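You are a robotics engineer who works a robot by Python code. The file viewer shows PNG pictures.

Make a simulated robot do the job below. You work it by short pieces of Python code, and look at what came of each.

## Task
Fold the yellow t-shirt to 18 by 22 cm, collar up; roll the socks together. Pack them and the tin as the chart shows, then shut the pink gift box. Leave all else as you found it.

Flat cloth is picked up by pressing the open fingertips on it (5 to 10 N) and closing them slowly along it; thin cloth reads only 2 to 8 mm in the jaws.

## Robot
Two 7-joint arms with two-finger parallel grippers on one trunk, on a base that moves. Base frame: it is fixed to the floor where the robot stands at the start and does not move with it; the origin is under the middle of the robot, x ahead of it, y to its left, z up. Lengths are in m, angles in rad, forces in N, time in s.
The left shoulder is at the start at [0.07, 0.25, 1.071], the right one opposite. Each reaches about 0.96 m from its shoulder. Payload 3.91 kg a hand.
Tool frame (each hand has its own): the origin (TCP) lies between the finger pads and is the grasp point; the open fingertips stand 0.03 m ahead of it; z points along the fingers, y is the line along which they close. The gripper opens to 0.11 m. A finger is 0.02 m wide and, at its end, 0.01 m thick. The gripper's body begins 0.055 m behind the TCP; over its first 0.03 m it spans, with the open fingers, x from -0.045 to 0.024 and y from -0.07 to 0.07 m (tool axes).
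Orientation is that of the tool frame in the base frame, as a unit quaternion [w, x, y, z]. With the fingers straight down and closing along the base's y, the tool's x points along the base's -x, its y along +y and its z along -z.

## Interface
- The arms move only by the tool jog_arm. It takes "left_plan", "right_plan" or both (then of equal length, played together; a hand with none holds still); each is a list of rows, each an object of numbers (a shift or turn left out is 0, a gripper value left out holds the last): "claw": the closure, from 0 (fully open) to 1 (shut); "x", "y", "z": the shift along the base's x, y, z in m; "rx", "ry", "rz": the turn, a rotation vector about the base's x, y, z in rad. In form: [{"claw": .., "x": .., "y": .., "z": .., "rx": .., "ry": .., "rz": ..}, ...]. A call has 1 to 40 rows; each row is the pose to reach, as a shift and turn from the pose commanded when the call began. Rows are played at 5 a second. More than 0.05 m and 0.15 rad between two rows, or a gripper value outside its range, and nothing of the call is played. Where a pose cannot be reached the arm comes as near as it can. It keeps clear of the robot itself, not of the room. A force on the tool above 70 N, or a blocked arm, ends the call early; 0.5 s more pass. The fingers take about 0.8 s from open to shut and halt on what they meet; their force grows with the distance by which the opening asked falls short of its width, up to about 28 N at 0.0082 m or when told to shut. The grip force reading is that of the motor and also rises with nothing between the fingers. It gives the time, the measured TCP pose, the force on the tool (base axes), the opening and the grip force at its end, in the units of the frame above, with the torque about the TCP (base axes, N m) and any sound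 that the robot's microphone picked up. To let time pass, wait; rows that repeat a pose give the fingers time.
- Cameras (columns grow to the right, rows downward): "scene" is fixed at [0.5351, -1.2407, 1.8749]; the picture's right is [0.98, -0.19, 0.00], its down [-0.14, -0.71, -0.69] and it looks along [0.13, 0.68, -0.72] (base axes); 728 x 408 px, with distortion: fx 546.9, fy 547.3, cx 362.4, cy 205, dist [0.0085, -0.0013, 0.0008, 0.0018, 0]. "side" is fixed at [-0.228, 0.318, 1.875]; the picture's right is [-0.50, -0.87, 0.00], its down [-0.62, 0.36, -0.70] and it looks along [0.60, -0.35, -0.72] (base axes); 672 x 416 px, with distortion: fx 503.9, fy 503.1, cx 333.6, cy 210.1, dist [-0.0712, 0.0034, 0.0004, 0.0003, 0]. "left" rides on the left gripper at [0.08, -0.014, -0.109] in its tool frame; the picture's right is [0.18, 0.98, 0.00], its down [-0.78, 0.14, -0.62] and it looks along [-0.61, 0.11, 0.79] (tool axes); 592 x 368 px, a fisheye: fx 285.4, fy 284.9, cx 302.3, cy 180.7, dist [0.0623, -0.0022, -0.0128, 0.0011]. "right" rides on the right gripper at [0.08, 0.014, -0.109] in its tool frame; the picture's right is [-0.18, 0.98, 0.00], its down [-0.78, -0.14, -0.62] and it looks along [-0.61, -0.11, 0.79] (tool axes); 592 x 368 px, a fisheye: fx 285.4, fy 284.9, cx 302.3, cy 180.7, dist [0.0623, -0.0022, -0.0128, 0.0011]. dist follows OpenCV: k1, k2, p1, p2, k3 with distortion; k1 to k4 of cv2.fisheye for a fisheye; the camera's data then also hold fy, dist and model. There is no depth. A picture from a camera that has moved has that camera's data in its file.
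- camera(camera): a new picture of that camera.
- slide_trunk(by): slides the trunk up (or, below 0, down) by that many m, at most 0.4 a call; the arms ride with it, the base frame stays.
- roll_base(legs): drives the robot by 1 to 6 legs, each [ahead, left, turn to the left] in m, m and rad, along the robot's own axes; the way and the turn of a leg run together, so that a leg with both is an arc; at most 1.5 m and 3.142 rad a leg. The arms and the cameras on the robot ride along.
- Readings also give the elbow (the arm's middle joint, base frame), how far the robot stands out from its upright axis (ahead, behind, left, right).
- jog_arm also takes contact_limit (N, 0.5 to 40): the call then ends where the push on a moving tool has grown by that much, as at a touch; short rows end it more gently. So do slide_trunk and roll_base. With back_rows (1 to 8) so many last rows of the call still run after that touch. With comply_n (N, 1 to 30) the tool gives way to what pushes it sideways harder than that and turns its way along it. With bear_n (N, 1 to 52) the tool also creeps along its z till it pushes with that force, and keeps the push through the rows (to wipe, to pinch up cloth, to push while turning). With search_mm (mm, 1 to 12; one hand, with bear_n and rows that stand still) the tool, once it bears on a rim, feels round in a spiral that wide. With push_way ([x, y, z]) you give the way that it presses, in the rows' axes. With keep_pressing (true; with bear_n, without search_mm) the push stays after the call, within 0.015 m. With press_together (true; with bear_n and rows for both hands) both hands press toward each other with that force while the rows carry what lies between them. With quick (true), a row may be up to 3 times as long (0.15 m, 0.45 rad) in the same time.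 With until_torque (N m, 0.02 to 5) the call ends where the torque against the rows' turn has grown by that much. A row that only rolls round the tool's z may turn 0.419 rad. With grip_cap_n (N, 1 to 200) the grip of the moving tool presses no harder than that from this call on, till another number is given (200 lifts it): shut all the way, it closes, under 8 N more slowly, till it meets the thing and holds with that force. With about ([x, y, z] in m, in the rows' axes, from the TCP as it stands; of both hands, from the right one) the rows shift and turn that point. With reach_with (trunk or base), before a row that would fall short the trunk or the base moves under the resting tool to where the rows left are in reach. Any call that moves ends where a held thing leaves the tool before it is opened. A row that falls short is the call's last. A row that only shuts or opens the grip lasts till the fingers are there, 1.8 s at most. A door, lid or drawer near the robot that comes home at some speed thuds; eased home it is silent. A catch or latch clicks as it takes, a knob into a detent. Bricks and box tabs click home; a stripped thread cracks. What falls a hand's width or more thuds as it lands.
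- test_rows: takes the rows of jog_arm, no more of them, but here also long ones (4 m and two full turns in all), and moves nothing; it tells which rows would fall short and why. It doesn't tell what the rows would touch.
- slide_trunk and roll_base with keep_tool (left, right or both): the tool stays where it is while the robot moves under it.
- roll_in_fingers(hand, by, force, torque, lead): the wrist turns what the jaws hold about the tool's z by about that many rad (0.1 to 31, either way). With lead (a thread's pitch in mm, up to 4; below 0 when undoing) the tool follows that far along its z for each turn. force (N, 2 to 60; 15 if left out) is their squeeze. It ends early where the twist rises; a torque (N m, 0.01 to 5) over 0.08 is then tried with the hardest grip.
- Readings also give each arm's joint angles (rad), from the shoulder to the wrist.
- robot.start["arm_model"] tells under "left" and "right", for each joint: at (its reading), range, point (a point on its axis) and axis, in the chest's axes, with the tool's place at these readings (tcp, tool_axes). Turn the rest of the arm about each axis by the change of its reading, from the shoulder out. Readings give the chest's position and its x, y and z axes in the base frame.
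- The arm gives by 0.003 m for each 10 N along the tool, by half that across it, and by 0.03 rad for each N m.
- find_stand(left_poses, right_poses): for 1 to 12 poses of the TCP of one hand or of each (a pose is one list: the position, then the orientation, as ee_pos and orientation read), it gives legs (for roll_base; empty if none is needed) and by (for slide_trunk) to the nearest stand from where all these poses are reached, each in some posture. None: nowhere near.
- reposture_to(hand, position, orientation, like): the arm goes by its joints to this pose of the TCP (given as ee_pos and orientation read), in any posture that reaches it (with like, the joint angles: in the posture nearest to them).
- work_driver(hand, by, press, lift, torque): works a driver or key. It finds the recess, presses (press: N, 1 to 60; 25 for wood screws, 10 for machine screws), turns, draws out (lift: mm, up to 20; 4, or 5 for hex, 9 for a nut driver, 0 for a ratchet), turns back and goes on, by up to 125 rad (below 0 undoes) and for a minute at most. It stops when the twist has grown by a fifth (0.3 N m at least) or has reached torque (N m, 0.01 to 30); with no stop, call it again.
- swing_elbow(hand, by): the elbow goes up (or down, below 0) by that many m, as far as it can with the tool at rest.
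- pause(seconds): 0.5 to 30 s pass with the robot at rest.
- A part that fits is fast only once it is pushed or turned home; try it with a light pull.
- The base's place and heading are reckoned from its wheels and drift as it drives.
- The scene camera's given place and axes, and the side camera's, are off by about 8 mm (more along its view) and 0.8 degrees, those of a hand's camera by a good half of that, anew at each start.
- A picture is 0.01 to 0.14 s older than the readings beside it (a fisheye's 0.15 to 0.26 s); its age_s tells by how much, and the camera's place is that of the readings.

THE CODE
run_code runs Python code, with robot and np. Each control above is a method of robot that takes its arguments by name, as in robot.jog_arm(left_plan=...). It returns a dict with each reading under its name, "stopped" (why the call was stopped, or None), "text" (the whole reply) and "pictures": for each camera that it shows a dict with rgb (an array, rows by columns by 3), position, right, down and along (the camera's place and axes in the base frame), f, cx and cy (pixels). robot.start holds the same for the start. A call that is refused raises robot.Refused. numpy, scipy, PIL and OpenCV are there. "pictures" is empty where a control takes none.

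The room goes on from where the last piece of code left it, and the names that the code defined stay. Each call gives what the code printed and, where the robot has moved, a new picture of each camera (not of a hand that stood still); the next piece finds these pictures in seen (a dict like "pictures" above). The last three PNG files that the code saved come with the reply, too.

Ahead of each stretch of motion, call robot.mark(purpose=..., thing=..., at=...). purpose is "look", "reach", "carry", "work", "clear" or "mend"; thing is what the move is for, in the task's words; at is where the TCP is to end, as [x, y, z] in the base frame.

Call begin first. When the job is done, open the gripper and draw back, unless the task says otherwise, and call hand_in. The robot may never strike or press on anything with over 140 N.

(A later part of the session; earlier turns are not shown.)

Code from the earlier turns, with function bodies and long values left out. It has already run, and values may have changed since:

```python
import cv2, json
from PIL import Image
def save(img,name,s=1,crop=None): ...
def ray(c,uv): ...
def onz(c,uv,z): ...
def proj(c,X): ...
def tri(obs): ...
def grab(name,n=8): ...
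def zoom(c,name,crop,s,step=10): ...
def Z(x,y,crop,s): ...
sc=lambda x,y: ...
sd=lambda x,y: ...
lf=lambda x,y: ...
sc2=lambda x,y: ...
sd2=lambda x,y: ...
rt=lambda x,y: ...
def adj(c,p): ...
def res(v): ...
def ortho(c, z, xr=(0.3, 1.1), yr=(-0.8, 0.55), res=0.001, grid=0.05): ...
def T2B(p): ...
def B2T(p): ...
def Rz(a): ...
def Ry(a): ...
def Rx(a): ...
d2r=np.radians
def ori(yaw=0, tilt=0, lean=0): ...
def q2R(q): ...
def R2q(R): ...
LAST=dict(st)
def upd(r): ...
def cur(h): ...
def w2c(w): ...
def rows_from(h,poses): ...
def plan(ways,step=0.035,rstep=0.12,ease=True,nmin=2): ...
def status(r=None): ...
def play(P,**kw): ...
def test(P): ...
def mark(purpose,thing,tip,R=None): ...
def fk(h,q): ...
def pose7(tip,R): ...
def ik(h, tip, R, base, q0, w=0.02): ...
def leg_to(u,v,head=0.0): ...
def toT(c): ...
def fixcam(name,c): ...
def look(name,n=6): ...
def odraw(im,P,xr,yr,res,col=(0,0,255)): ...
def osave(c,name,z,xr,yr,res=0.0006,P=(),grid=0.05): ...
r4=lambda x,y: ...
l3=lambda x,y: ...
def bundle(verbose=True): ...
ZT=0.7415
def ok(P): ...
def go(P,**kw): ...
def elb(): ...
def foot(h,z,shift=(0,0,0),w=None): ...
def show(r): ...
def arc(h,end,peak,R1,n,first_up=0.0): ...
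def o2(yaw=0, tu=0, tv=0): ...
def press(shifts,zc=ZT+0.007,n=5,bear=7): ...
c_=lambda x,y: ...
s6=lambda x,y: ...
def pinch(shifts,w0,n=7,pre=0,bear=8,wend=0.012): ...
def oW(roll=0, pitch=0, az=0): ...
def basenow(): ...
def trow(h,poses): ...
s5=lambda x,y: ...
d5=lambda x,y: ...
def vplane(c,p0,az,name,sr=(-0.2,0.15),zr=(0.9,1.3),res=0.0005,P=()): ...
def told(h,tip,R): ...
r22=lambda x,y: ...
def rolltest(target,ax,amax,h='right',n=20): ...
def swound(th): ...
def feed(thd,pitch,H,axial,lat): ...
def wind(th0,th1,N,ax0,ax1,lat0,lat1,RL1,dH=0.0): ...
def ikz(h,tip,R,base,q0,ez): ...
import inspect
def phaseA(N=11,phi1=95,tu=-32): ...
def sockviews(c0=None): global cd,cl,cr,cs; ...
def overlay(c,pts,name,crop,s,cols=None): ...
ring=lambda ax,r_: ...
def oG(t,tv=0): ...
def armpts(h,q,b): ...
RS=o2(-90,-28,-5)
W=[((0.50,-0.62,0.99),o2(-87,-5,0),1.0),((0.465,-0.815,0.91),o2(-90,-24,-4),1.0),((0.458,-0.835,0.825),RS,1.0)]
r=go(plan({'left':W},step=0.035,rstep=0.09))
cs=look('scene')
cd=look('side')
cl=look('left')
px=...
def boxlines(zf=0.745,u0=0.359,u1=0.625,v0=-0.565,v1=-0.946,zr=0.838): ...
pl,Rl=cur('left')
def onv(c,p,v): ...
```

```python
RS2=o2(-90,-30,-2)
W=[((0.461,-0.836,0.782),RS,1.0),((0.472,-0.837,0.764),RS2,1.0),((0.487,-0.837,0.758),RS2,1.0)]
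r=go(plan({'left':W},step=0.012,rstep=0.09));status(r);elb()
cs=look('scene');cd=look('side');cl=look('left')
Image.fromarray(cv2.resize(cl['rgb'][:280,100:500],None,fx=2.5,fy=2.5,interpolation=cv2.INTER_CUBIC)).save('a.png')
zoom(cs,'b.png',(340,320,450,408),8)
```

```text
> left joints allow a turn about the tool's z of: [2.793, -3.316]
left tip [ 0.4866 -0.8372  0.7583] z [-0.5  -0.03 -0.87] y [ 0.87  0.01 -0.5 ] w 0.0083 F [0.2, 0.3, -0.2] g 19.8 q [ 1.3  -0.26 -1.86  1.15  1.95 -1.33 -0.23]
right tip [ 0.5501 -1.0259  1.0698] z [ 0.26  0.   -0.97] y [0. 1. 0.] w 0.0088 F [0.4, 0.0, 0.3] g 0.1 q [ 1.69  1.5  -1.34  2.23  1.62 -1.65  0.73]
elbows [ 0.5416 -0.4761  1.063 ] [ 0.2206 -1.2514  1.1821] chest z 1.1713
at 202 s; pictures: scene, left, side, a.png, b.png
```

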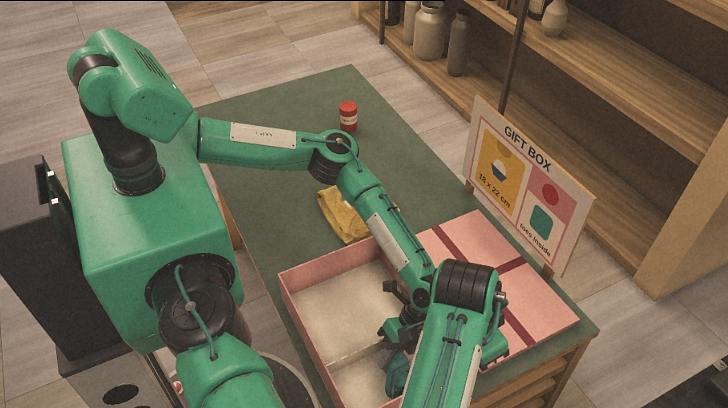

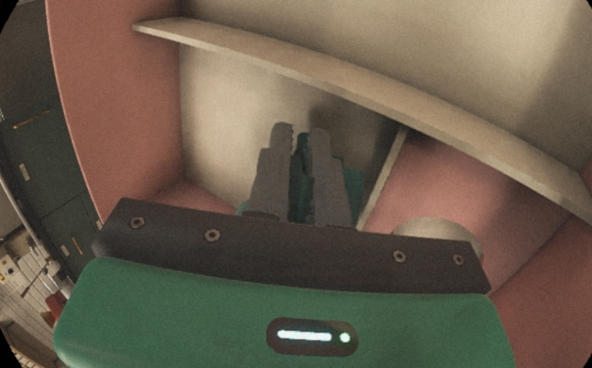

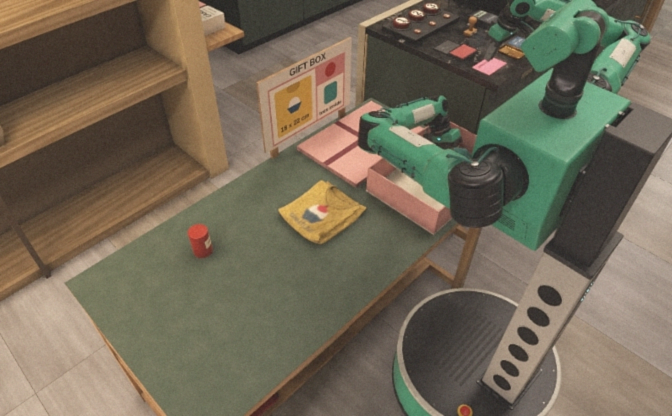

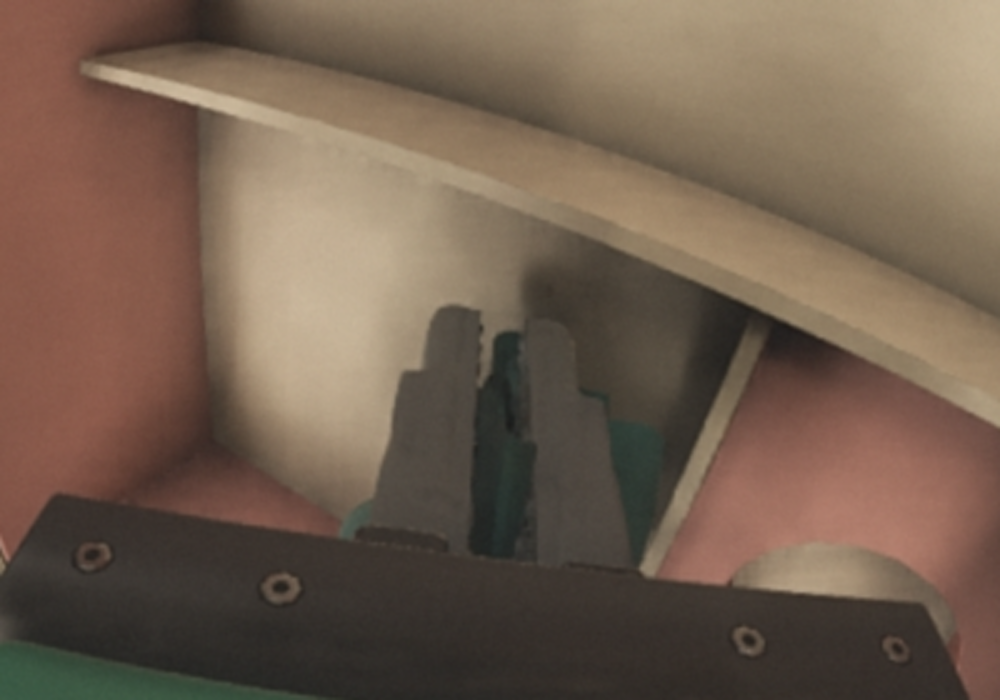

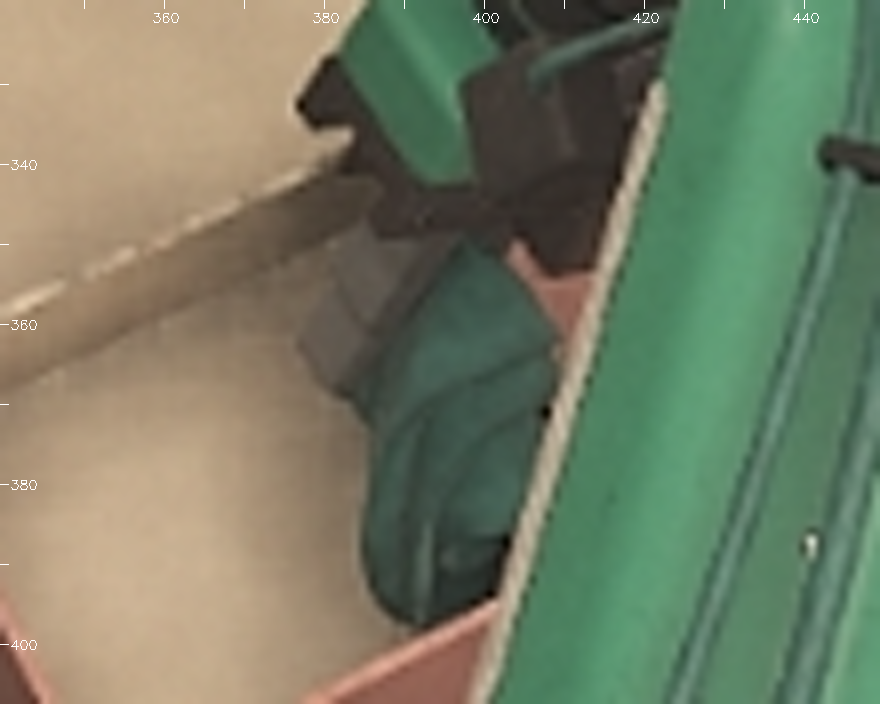

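```python
p0,R_0=cur('left');zt=R_0[:,2]
PL=[(p0+np.array([0,0,0.001]),R_0,w2c(0.016)),(p0+np.array([0.001,0,0.003]),R_0,w2c(0.024)),(p0+np.array([0.002,0.001,0.005]),R_0,w2c(0.032)),(p0+np.array([0.003,0.004,0.007]),R_0,w2c(0.040)),
    (p0+np.array([0.004,0.010,0.009]),R_0,w2c(0.042)),(p0+np.array([0.005,0.017,0.013]),R_0,w2c(0.042)),(p0+np.array([0.007,0.022,0.026]),R_0,w2c(0.044)),(p0+np.array([0.010,0.024,0.046]),Ry(-d2r(4))@R_0,w2c(0.048)),(p0+np.array([0.012,0.026,0.070]),Ry(-d2r(9))@R_0,w2c(0.052)),(p0+np.array([0.012,0.034,0.095]),Ry(-d2r(14))@R_0,w2c(0.056)),(p0+np.array([0.012,0.042,0.110]),Ry(-d2r(17))@R_0,w2c(0.058))]
mark('clear','sock roll',PL[-1][0],PL[-1][1])
r=go({'left':PL});status(r);elb()
cs=look('scene');cd=look('side');cl=look('left')
Image.fromarray(cv2.resize(cl['rgb'][:280,100:500],None,fx=2.5,fy=2.5,interpolation=cv2.INTER_CUBIC)).save('a.png')
zoom(cs,'b.png',(340,320,450,408),8)
```

```text
> left joints allow a turn about the tool's z of: [2.967, -3.142]
left tip [ 0.4991 -0.7951  0.8683] z [-0.23 -0.04 -0.97] y [ 0.97  0.   -0.23] w 0.0564 F [0.3, 0.5, 0.0] g 0.0 q [ 1.59 -0.13 -1.82  1.57  1.82 -1.26  0.06]
right tip [ 0.5502 -1.0261  1.0696] z [ 0.26  0.   -0.97] y [0. 1. 0.] w 0.0088 F [0.3, 0.1, 0.1] g 0.1 q [ 1.69  1.5  -1.34  2.23  1.62 -1.65  0.73]
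elbows [ 0.5705 -0.424   1.1751] [ 0.2206 -1.2514  1.1821] chest z 1.1718
at 205 s; pictures: scene, left, side, a.png, b.png
```

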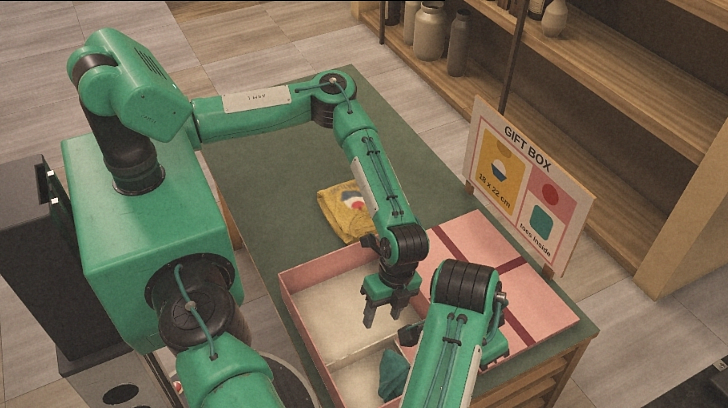

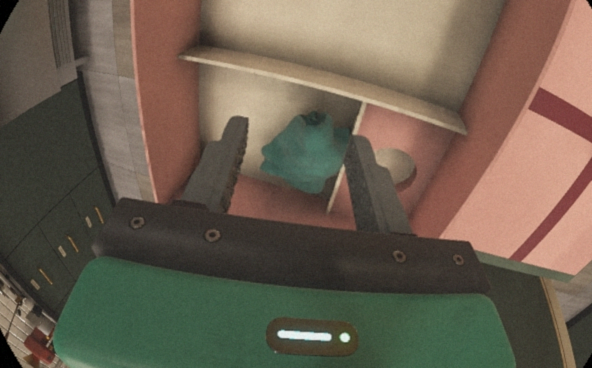

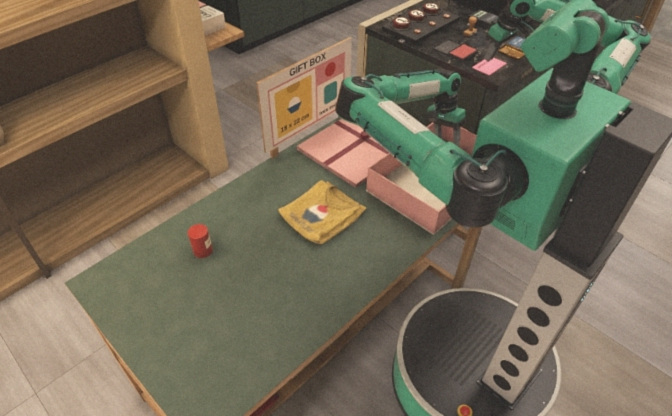

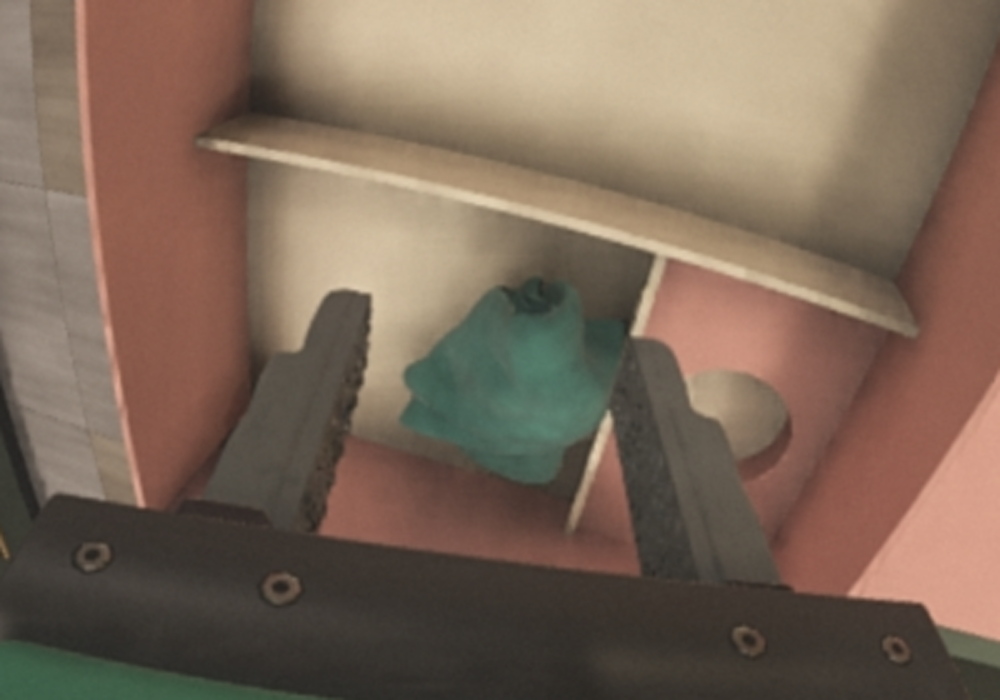

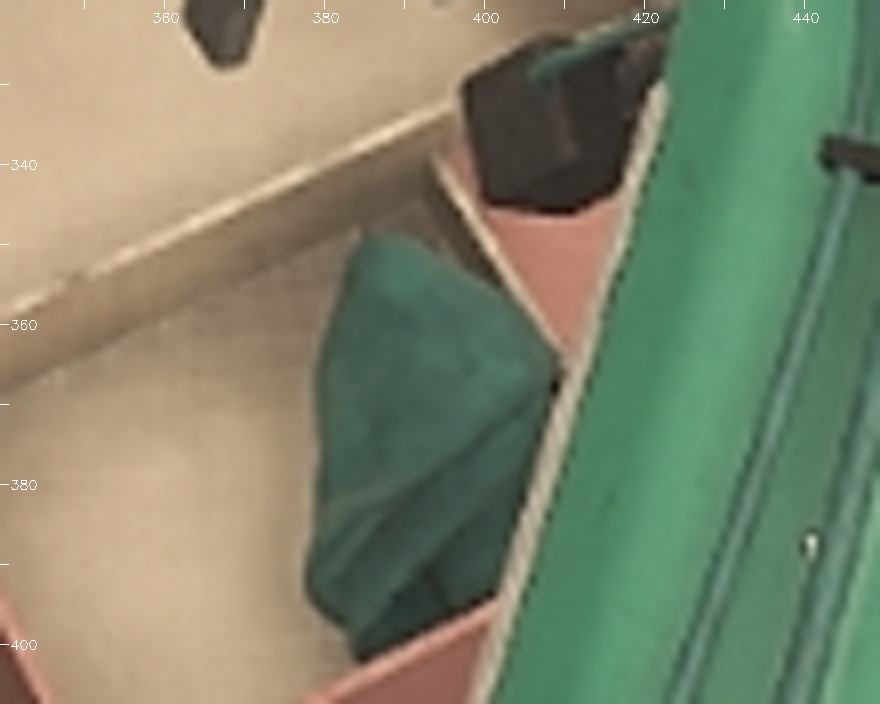

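```python
cl=look('left',14);cs=look('scene',14);cr=look('right',6)
def enh(c,crop,s,lo=15,hi=150):
    im=c['rgb'][crop[1]:crop[3],crop[0]:crop[2]].astype(np.float32)
    im=cv2.resize(im,None,fx=s,fy=s,interpolation=cv2.INTER_CUBIC)
    im=im+1.0*(im-cv2.GaussianBlur(im,(0,0),s*1.2))
    return np.clip((im-lo)/(hi-lo)*255,0,255).astype(np.uint8)
Image.fromarray(enh(cl,(245,95,375,215),8)).save('a.png')
Image.fromarray(enh(cs,(365,338,420,408),12)).save('b.png')
osave(cl,'c.png',0.762,(0.38,0.6),(-0.97,-0.77),0.00025,grid=0.02)
```

```text
at 205 s; pictures: a.png, b.png, c.png
```

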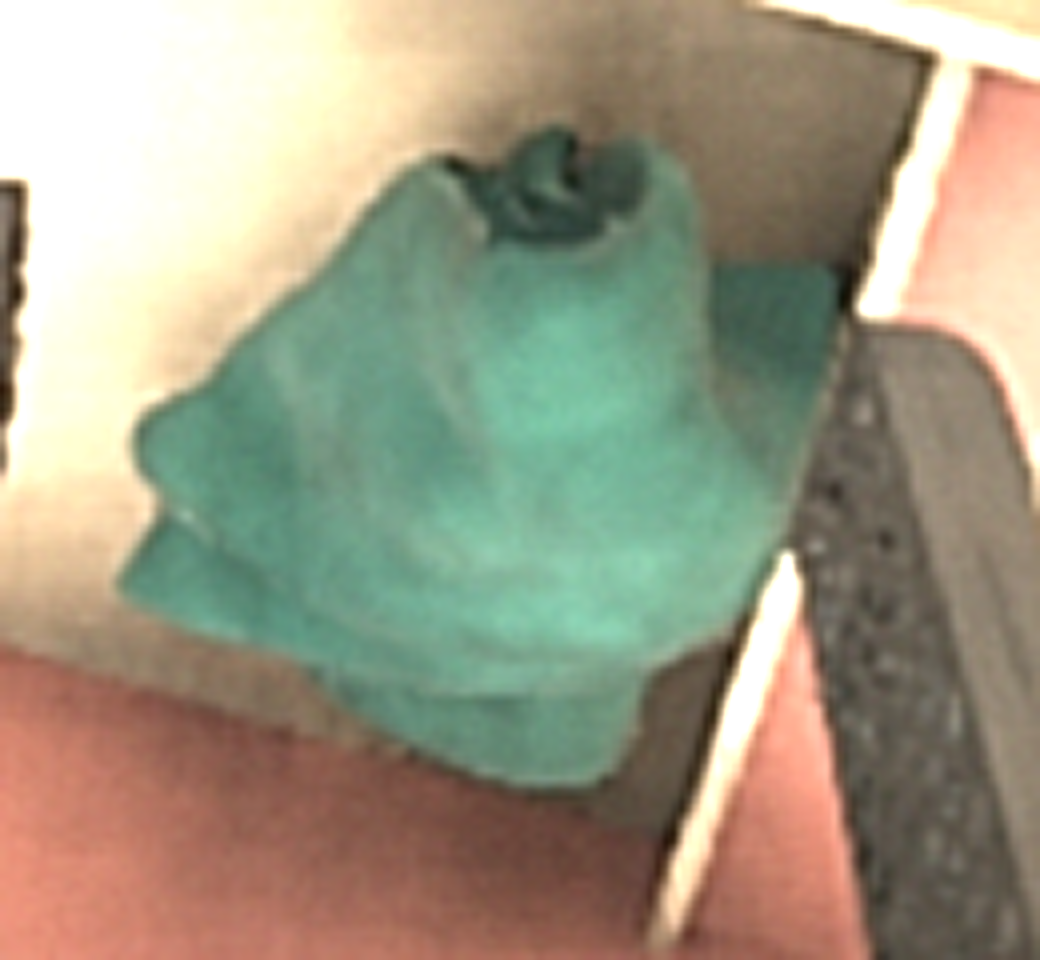

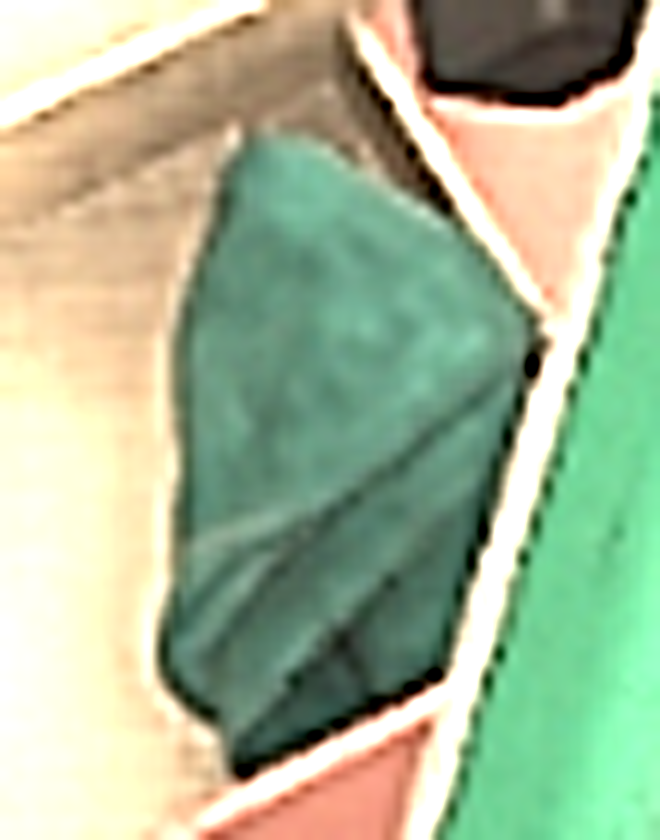

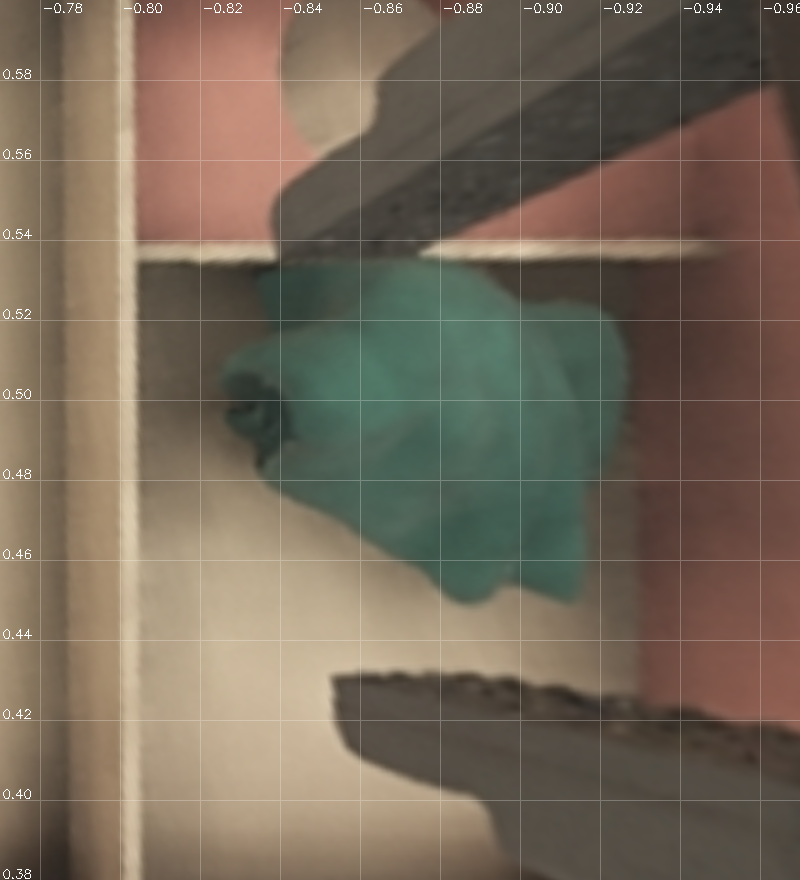

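```python
cd=look('side',12)
osave(cd,'a.png',0.755,(0.50,0.80),(-0.55,-0.22),0.0004,grid=0.02)
b=basenow();qL=np.array(LAST['left_joint angles']);qR=np.array(LAST['right_joint angles'])
for nm,pL_,RL_,pR_,RR_ in[('pick',(0.725,-0.315,0.75),o2(-180,-10,0),(0.58,-0.315,0.75),o2(0,10,0)),('up',(0.725,-0.40,1.0),o2(-180,-10,0),(0.58,-0.40,1.0),o2(0,10,0)),
   ('mid',(0.68,-0.50,1.04),Rz(d2r(45))@o2(-180,-10,0),(0.578,-0.602,1.04),Rz(d2r(45))@o2(0,10,0)),
   ('over',(0.60,-0.607,1.03),o2(-90,10,-8),(0.60,-0.752,1.03),o2(90,10,12)),('end',(0.44,-0.607,0.755),o2(-90,-5,-5),(0.44,-0.752,0.755),o2(90,-5,14))]:
    qL,e1,e2,el=ik('left',pL_,RL_,b,qL);JL=armpts('left',qL,b)[2];qR,f1,f2,er=ik('right',pR_,RR_,b,qR);JR=armpts('right',qR,b)[2]
    print(nm,np.round(qL,2),round(e1,4),np.round(el,2),np.round(JL[5],2),'|',np.round(qR,2),round(f1,4),np.round(er,2),np.round(JR[5],2),'wrists',round(np.linalg.norm(JL[5]-JR[5]),3))
```

```text
pick [ 1.46  0.68 -1.95  1.36  1.69 -1.25 -2.49] 0.0 [ 0.49 -0.12  1.13] [ 0.76 -0.32  0.97] | [ 1.06 -0.37 -1.57  1.11  0.89 -1.49  1.5 ] 0.0049 [ 0.49 -0.69  0.99] [ 0.54 -0.32  0.97] wrists 0.223
up [ 1.8   0.62 -1.82  1.5   1.9  -1.6  -2.3 ] 0.0 [ 0.5  -0.14  1.25] [ 0.76 -0.4   1.22] | [ 1.36 -0.21 -1.26  1.52  1.15 -1.92  1.6 ] 0.0 [ 0.55 -0.75  1.1 ] [ 0.54 -0.4   1.22] wrists 0.221
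mid [ 1.92  0.55 -1.84  1.66  2.03 -1.43 -1.32] 0.0 [ 0.51 -0.16  1.29] [ 0.71 -0.47  1.26] | [ 1.32  0.31 -1.07  2.02  1.39 -1.93  0.8 ] 0.0 [ 0.55 -0.96  1.09] [ 0.55 -0.63  1.26] wrists 0.221
over [ 2.02  0.39 -1.86  2.    1.74 -1.17 -0.03] 0.0 [ 0.51 -0.22  1.33] [ 0.56 -0.58  1.24] | [ 1.21  0.75 -0.94  2.17  1.44 -1.78 -0.3 ] 0.0 [ 0.46 -1.12  1.08] [ 0.56 -0.8   1.24] wrists 0.221
end [ 1.51  0.24 -2.12  2.1   1.26 -1.01  0.36] 0.0 [ 0.56 -0.27  1.14] [ 0.46 -0.59  0.97] | [ 0.66  0.9  -1.25  2.3   1.04 -1.39 -0.28] 0.0 [ 0.34 -1.16  0.97] [ 0.46 -0.81  0.97] wrists 0.217
at 205 s; pictures: a.png
```

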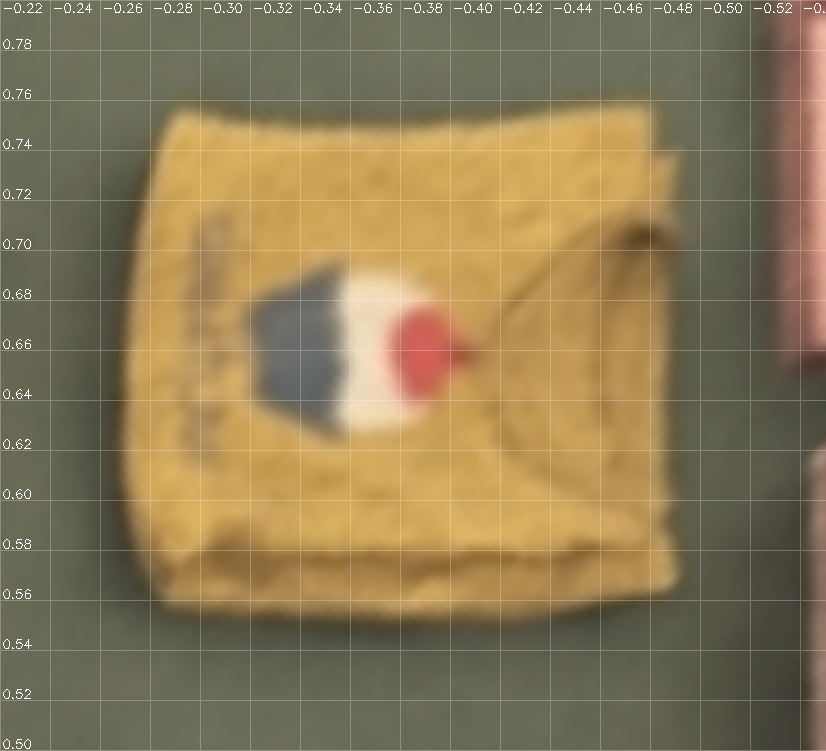

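```python
W0=0.064
RLp=o2(-180,-11,0);RRp=o2(0,6,3)
tL=np.array([0.724,-0.325,0.757]);tR=np.array([0.588,-0.320,0.757])
WL=[((0.565,-0.63,0.93),o2(-115,-12,0),w2c(W0)),((0.705,-0.40,0.885),o2(-165,-12,0),None),(tL-RLp[:,2]*0.085,RLp,None),(tL-RLp[:,2]*0.06,RLp,None)]
WR=[((0.56,-0.96,1.05),o2(0,13,0),w2c(0.03)),((0.57,-0.70,0.985),o2(0,10,3),w2c(W0)),((0.578,-0.43,0.89),RRp,None),(tR-RRp[:,2]*0.06,RRp,None)]
P_=plan({'left':WL,'right':WR},step=0.04,rstep=0.12);print(len(P_['left']))
print(trow('right',[(w[0],w[1]) for w in WR]+[(tR+np.array([0,0,-0.01]),RRp)]))
mark('reach','yellow t-shirt',tL,RLp)
r=go(P_);status(r);elb()
cs=look('scene',10);cd=look('side');cl=look('left');cr=look('right')
osave(cl,'a.png',0.762,(0.52,0.80),(-0.52,-0.22),0.0004,grid=0.02,P=foot('left',0.757))
osave(cr,'b.png',0.762,(0.52,0.80),(-0.52,-0.22),0.0004,grid=0.02,P=foot('right',0.757))
Image.fromarray(enh(cs,(355,328,440,408),10,10,190)).save('c.png')
```

```text
24
right hand would fall short: row 2, 3, 4, 5 (row 2: the arm would meet the other arm; short by 0.178 m and 0.052 rad; the last pose is in reach with the trunk moved by -0.4 m; with reach_with the robot looks for a place from which the rows are in reach)
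  > left joints allow a turn about the tool's z of: [0.524, -5.411]
  > right joints allow a turn about the tool's z of: [1.571, -4.538]
left tip [ 0.7349 -0.3252  0.8159] z [-0.19  0.   -0.98] y [-0. -1. -0.] w 0.0624 F [0.5, 0.5, 0.3] g 0.2 q [ 1.48  0.7  -1.78  1.4   1.66 -1.44 -2.46]
right tip [ 0.5827 -0.3222  0.8168] z [ 0.11  0.05 -0.99] y [-0.    1.    0.05] w 0.0637 F [0.3, 0.0, 0.3] g 0.0 q [ 1.33 -0.35 -1.69  1.19  1.26 -1.41  1.58]
elbows [ 0.4914 -0.1092  1.1379] [ 0.5334 -0.699   1.0829] chest z 1.1721
at 211 s; pictures: scene, right, left, side, a.png, b.png, c.png
```

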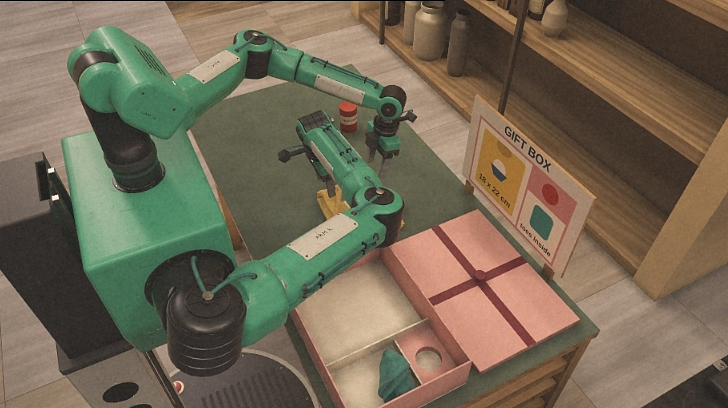

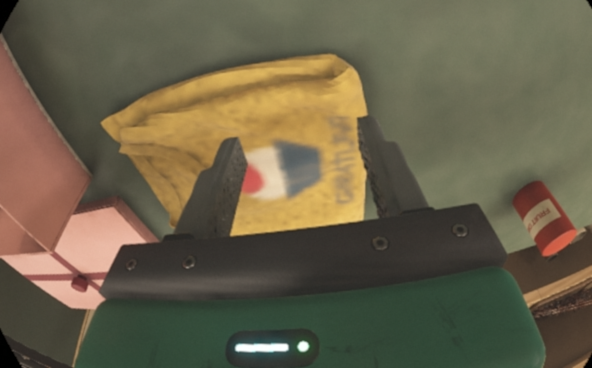

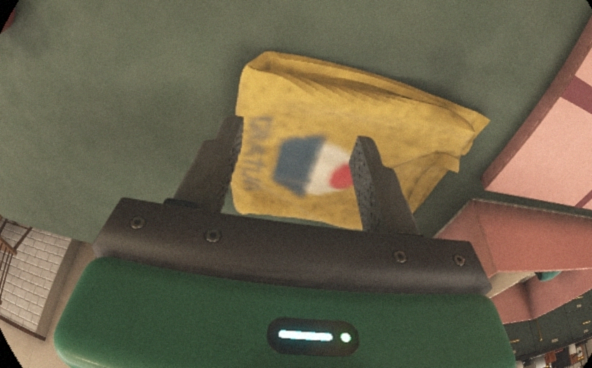

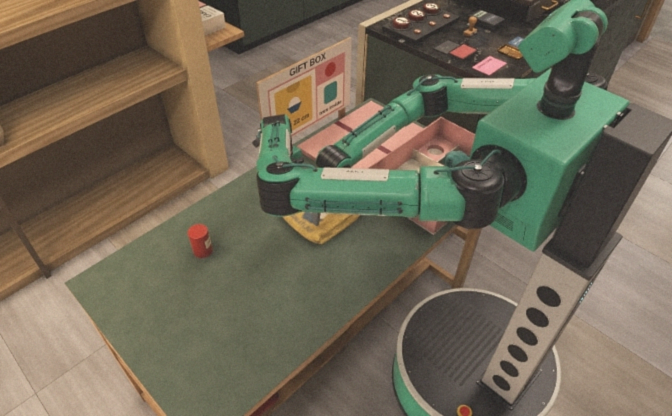

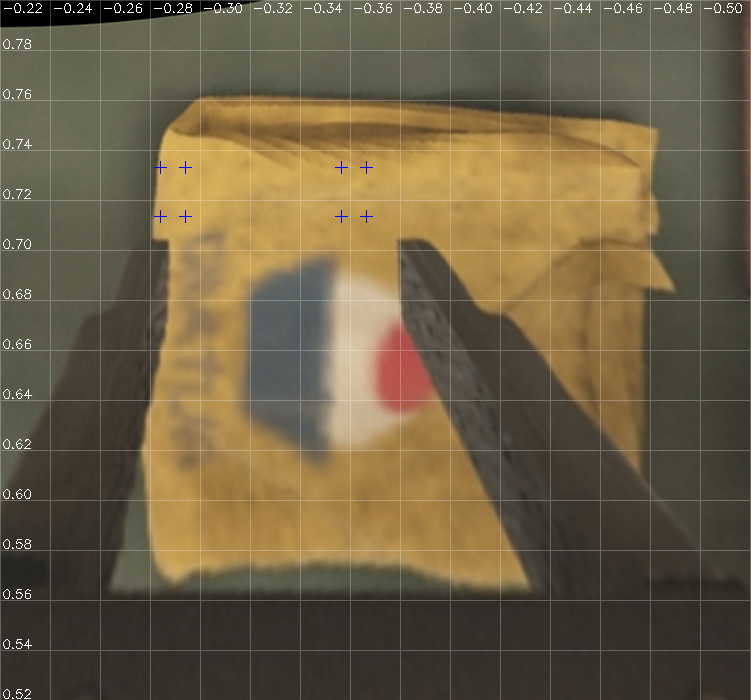

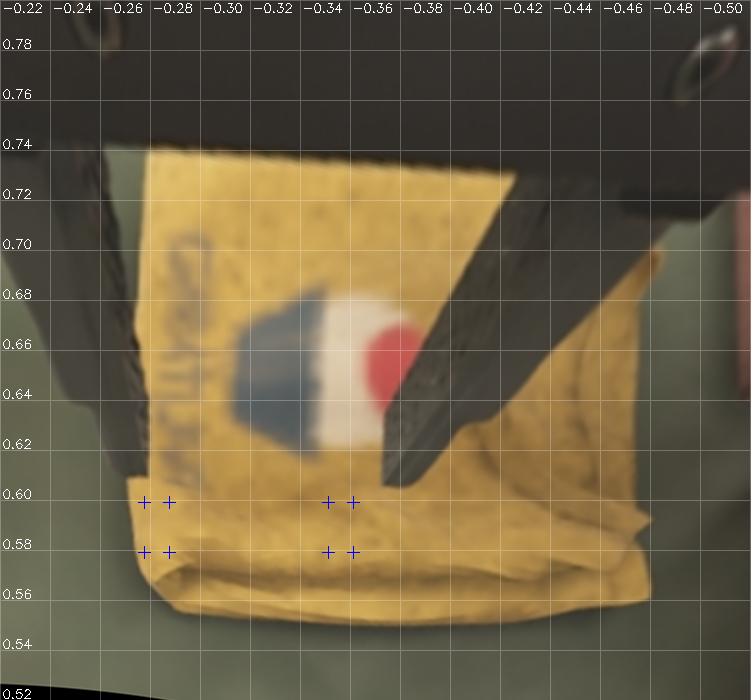

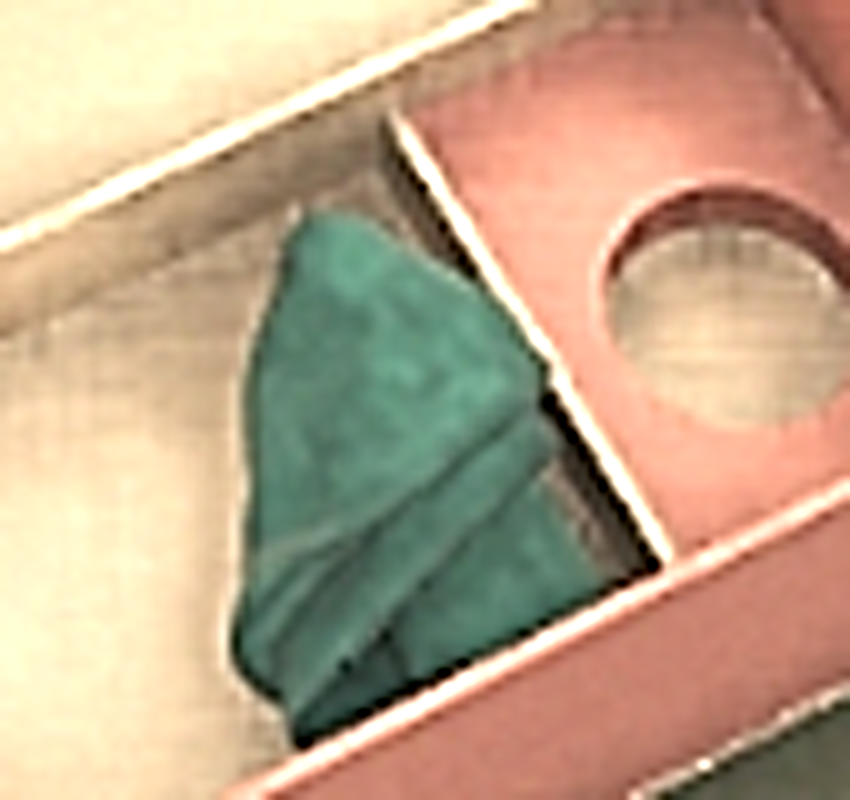

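```python
RRp=o2(0,6,2)
tL=np.array([0.7255,-0.3285,0.757]);tR=np.array([0.5865,-0.3235,0.757])
r=go(plan({'left':[(tL-RLp[:,2]*0.012,RLp,None)],'right':[(tR-RRp[:,2]*0.012,RRp,None)]},step=0.02))
if r is not None:
    r=press({'left':(0,0,0),'right':(0,0,0)},zc=ZT+0.016,n=6,bear=8)
cs=look('scene');cd=look('side');cl=look('left');cr=look('right')
Image.fromarray(cv2.resize(np.hstack([cl['rgb'][:260,120:500],cr['rgb'][:260,100:480]]),None,fx=2,fy=2,interpolation=cv2.INTER_CUBIC)).save('a.png')
```

```text
> left joints allow a turn about the tool's z of: [0.524, -5.411]
  > right joints allow a turn about the tool's z of: [1.571, -4.538]
left tip [ 0.7234 -0.3286  0.7466] z [-0.19  0.   -0.98] y [-0. -1. -0.] w 0.0624 F [0.3, 1.8, 5.5] g 0.0 q [ 1.39  0.68 -1.82  1.37  1.62 -1.33 -2.46]
right tip [ 0.5866 -0.3222  0.749 ] z [ 0.1   0.04 -0.99] y [-0.01  1.    0.04] w 0.0637 F [-0.7, -0.4, 7.2] g 0.2 q [ 1.23 -0.38 -1.75  1.07  1.21 -1.34  1.52]
at 214 s; pictures: scene, right, left, side, a.png
```

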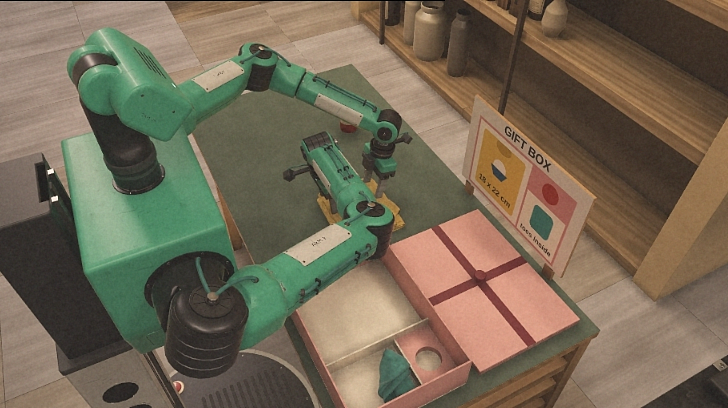

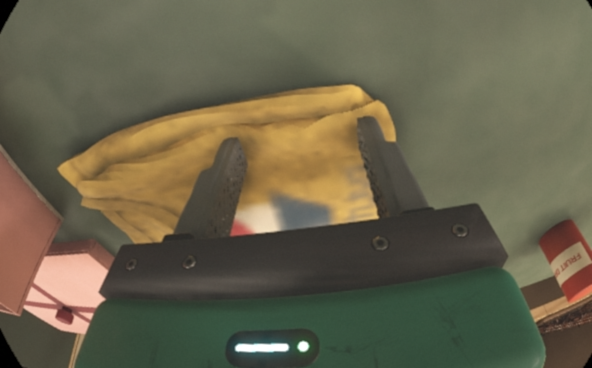

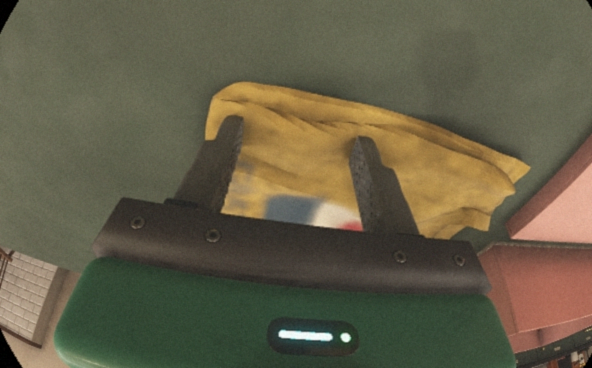

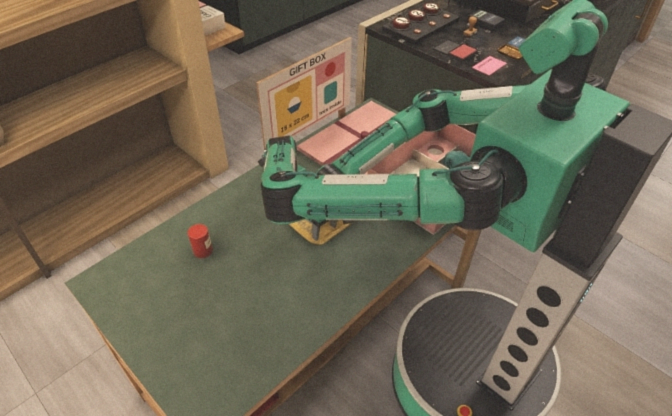

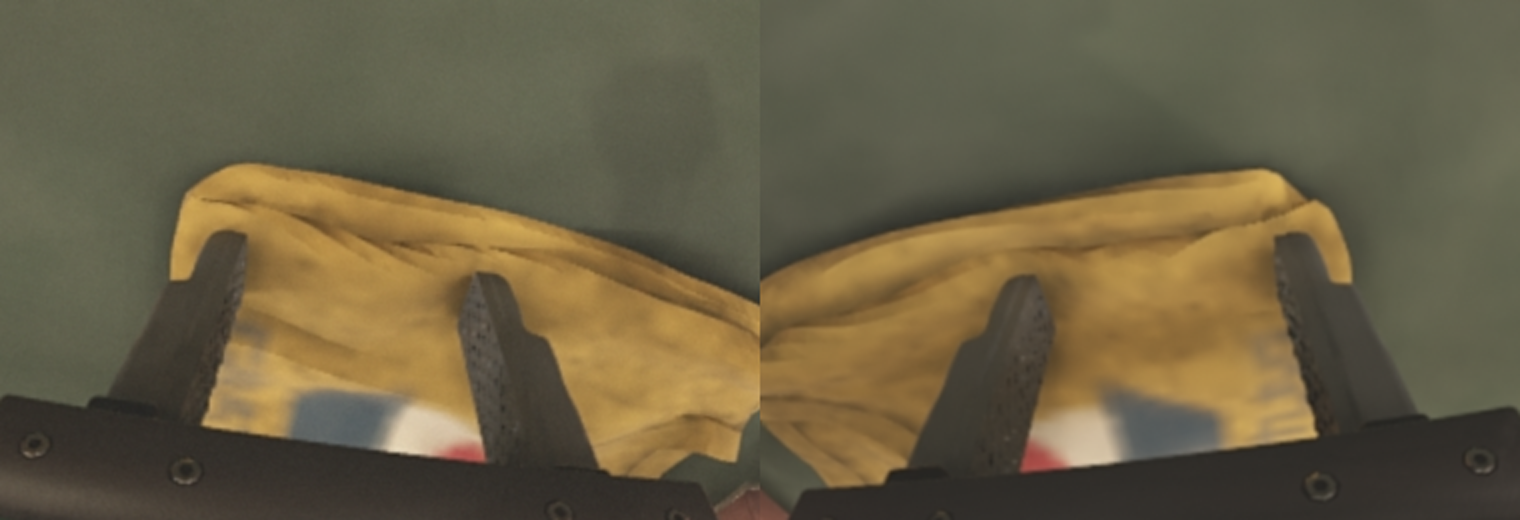

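```python
PICK={h:cur(h) for h in('left','right')}
r=pinch({'left':(0,-0.006,0),'right':(0,-0.006,0)},0.063,n=9,pre=1,bear=8,wend=0.014)
cs=look('scene');cd=look('side');cl=look('left');cr=look('right')
Image.fromarray(cv2.resize(np.hstack([cl['rgb'][:260,120:500],cr['rgb'][:260,100:480]]),None,fx=2,fy=2,interpolation=cv2.INTER_CUBIC)).save('a.png')
zoom(cd,'b.png',(260,170,380,260),7)
```

```text
left tip [ 0.7231 -0.3342  0.7465] z [-0.19  0.   -0.98] y [ 0. -1. -0.] w 0.0109 F [0.0, 2.6, 9.2] g 28.4 q [ 1.38  0.67 -1.81  1.36  1.62 -1.34 -2.45]
right tip [ 0.5868 -0.3273  0.7489] z [ 0.11  0.04 -0.99] y [-0.01  1.    0.04] w 0.0112 F [-0.3, 1.6, 8.3] g 27.9 q [ 1.23 -0.36 -1.74  1.1   1.19 -1.33  1.53]
at 217 s; pictures: scene, right, left, side, a.png, b.png
```

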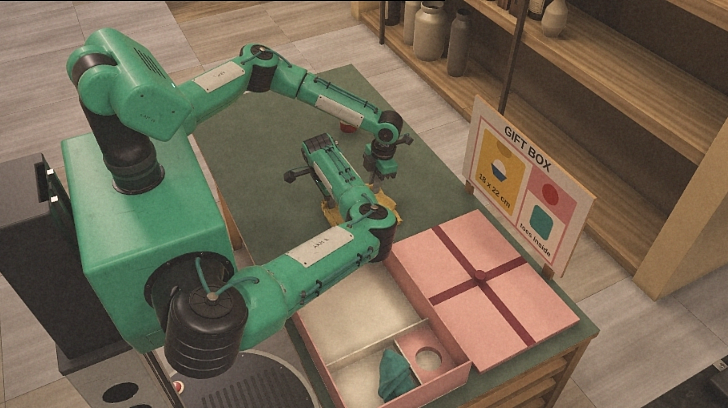

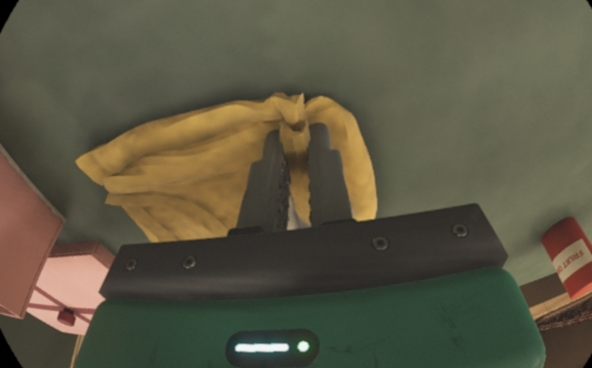

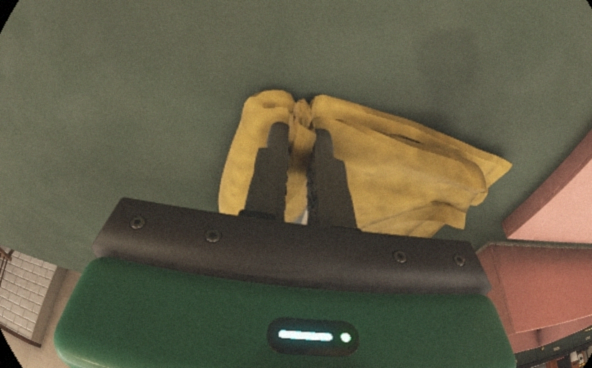

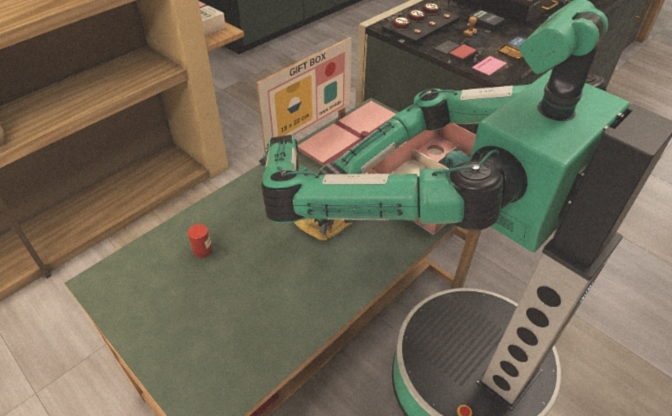

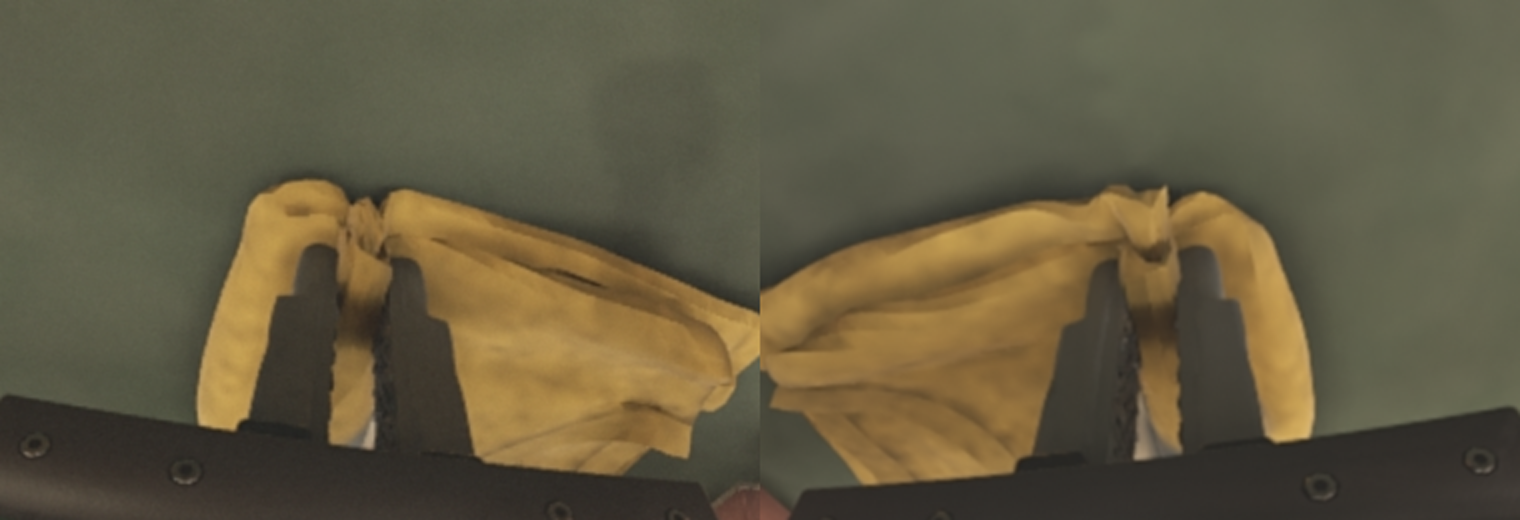

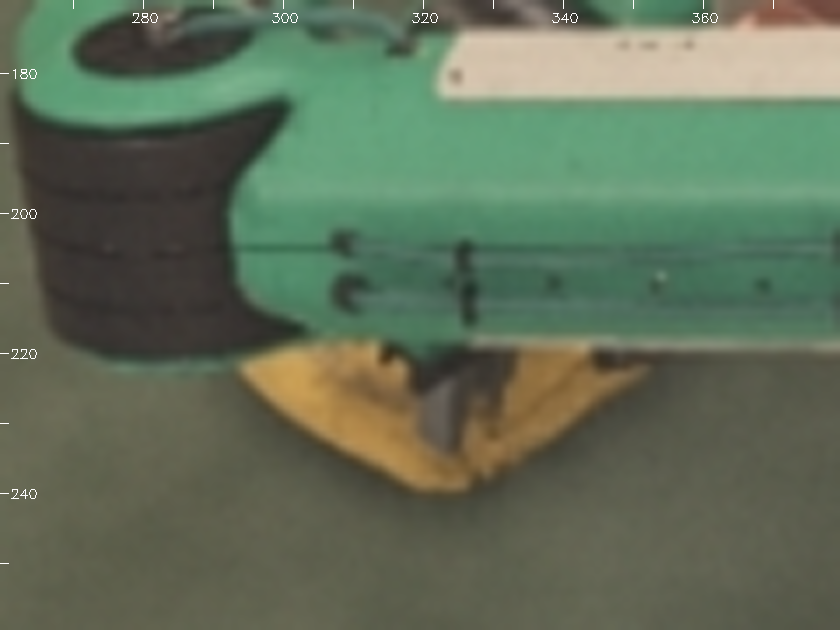

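```python
pl,_=cur('left');pr_,_=cur('right');HALF=(pl-pr_)/2;HALF[2]=0;c0=(pl+pr_)/2;print(c0,HALF)
def pair(c,psi,tl,tr,tu=0,k=1.0,claw=1.0):
    Q=Rz(d2r(psi));T=Ry(-d2r(tu));c=np.array(c,float)
    return (c+Q@HALF*k,T@Q@o2(-180,-tl,0),claw),(c-Q@HALF*k,T@Q@o2(0,tr,0),claw)
WP=[pair((0.655,-0.350,0.785),0,11,6),pair((0.655,-0.405,0.87),0,10,7),pair((0.65,-0.445,0.98),12,9,8),pair((0.625,-0.53,1.03),45,7,10),pair((0.585,-0.645,1.025),80,5,12,3),pair((0.57,-0.68,0.995),90,5,12,5)]
P_=plan({'left':[w[0] for w in WP],'right':[w[1] for w in WP]},step=0.022,rstep=0.075);print(len(P_['left']))
print('gap',np.round([np.linalg.norm(a[0]-b_[0]) for a,b_ in zip(P_['left'],P_['right'])],4))
mark('carry','yellow t-shirt',(0.43,-0.612,0.752))
r=go(P_);status(r);elb()
cs=look('scene');cd=look('side');cl=look('left');cr=look('right')
zoom(cs,'a.png',(290,170,470,330),5)
zoom(cd,'b.png',(340,90,490,230),6)
```

```text
[ 0.6549 -0.3308  0.7477] [ 0.0681 -0.0035  0.    ]
32
gap [0.1364 0.1364 0.1364 0.1365 0.1366 0.1366 0.1364 0.1363 0.1362 0.1361 0.1362 0.1363 0.1364 0.1362 0.1356 0.1351 0.1348 0.1349 0.1353 0.1361 0.1367 0.1369
 0.1367 0.1363 0.1359 0.1357 0.1356 0.1359 0.1365 0.1366 0.1364 0.1364]
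  > left joints allow a turn about the tool's z of: [2.967, -2.967]
  > right joints allow a turn about the tool's z of: [3.142, -2.793]
left tip [ 0.5729 -0.6117  0.9912] z [ 0.09 -0.09 -0.99] y [ 1.   -0.01  0.09] w 0.0099 F [0.2, -0.4, 0.0] g 27.3 q [ 1.85  0.38 -1.75  2.02  1.68 -1.31  0.04]
right tip [ 0.5666 -0.7491  0.9914] z [ 0.09  0.2  -0.98] y [-1.    0.01 -0.09] w 0.0104 F [0.3, 0.9, -0.4] g 27.0 q [ 1.45  0.85 -1.32  2.23  1.56 -1.52 -0.21]
elbows [ 0.5409 -0.2239  1.2718] [ 0.4509 -1.1432  1.1438] chest z 1.1715
at 226 s; pictures: scene, right, left, side, a.png, b.png
```

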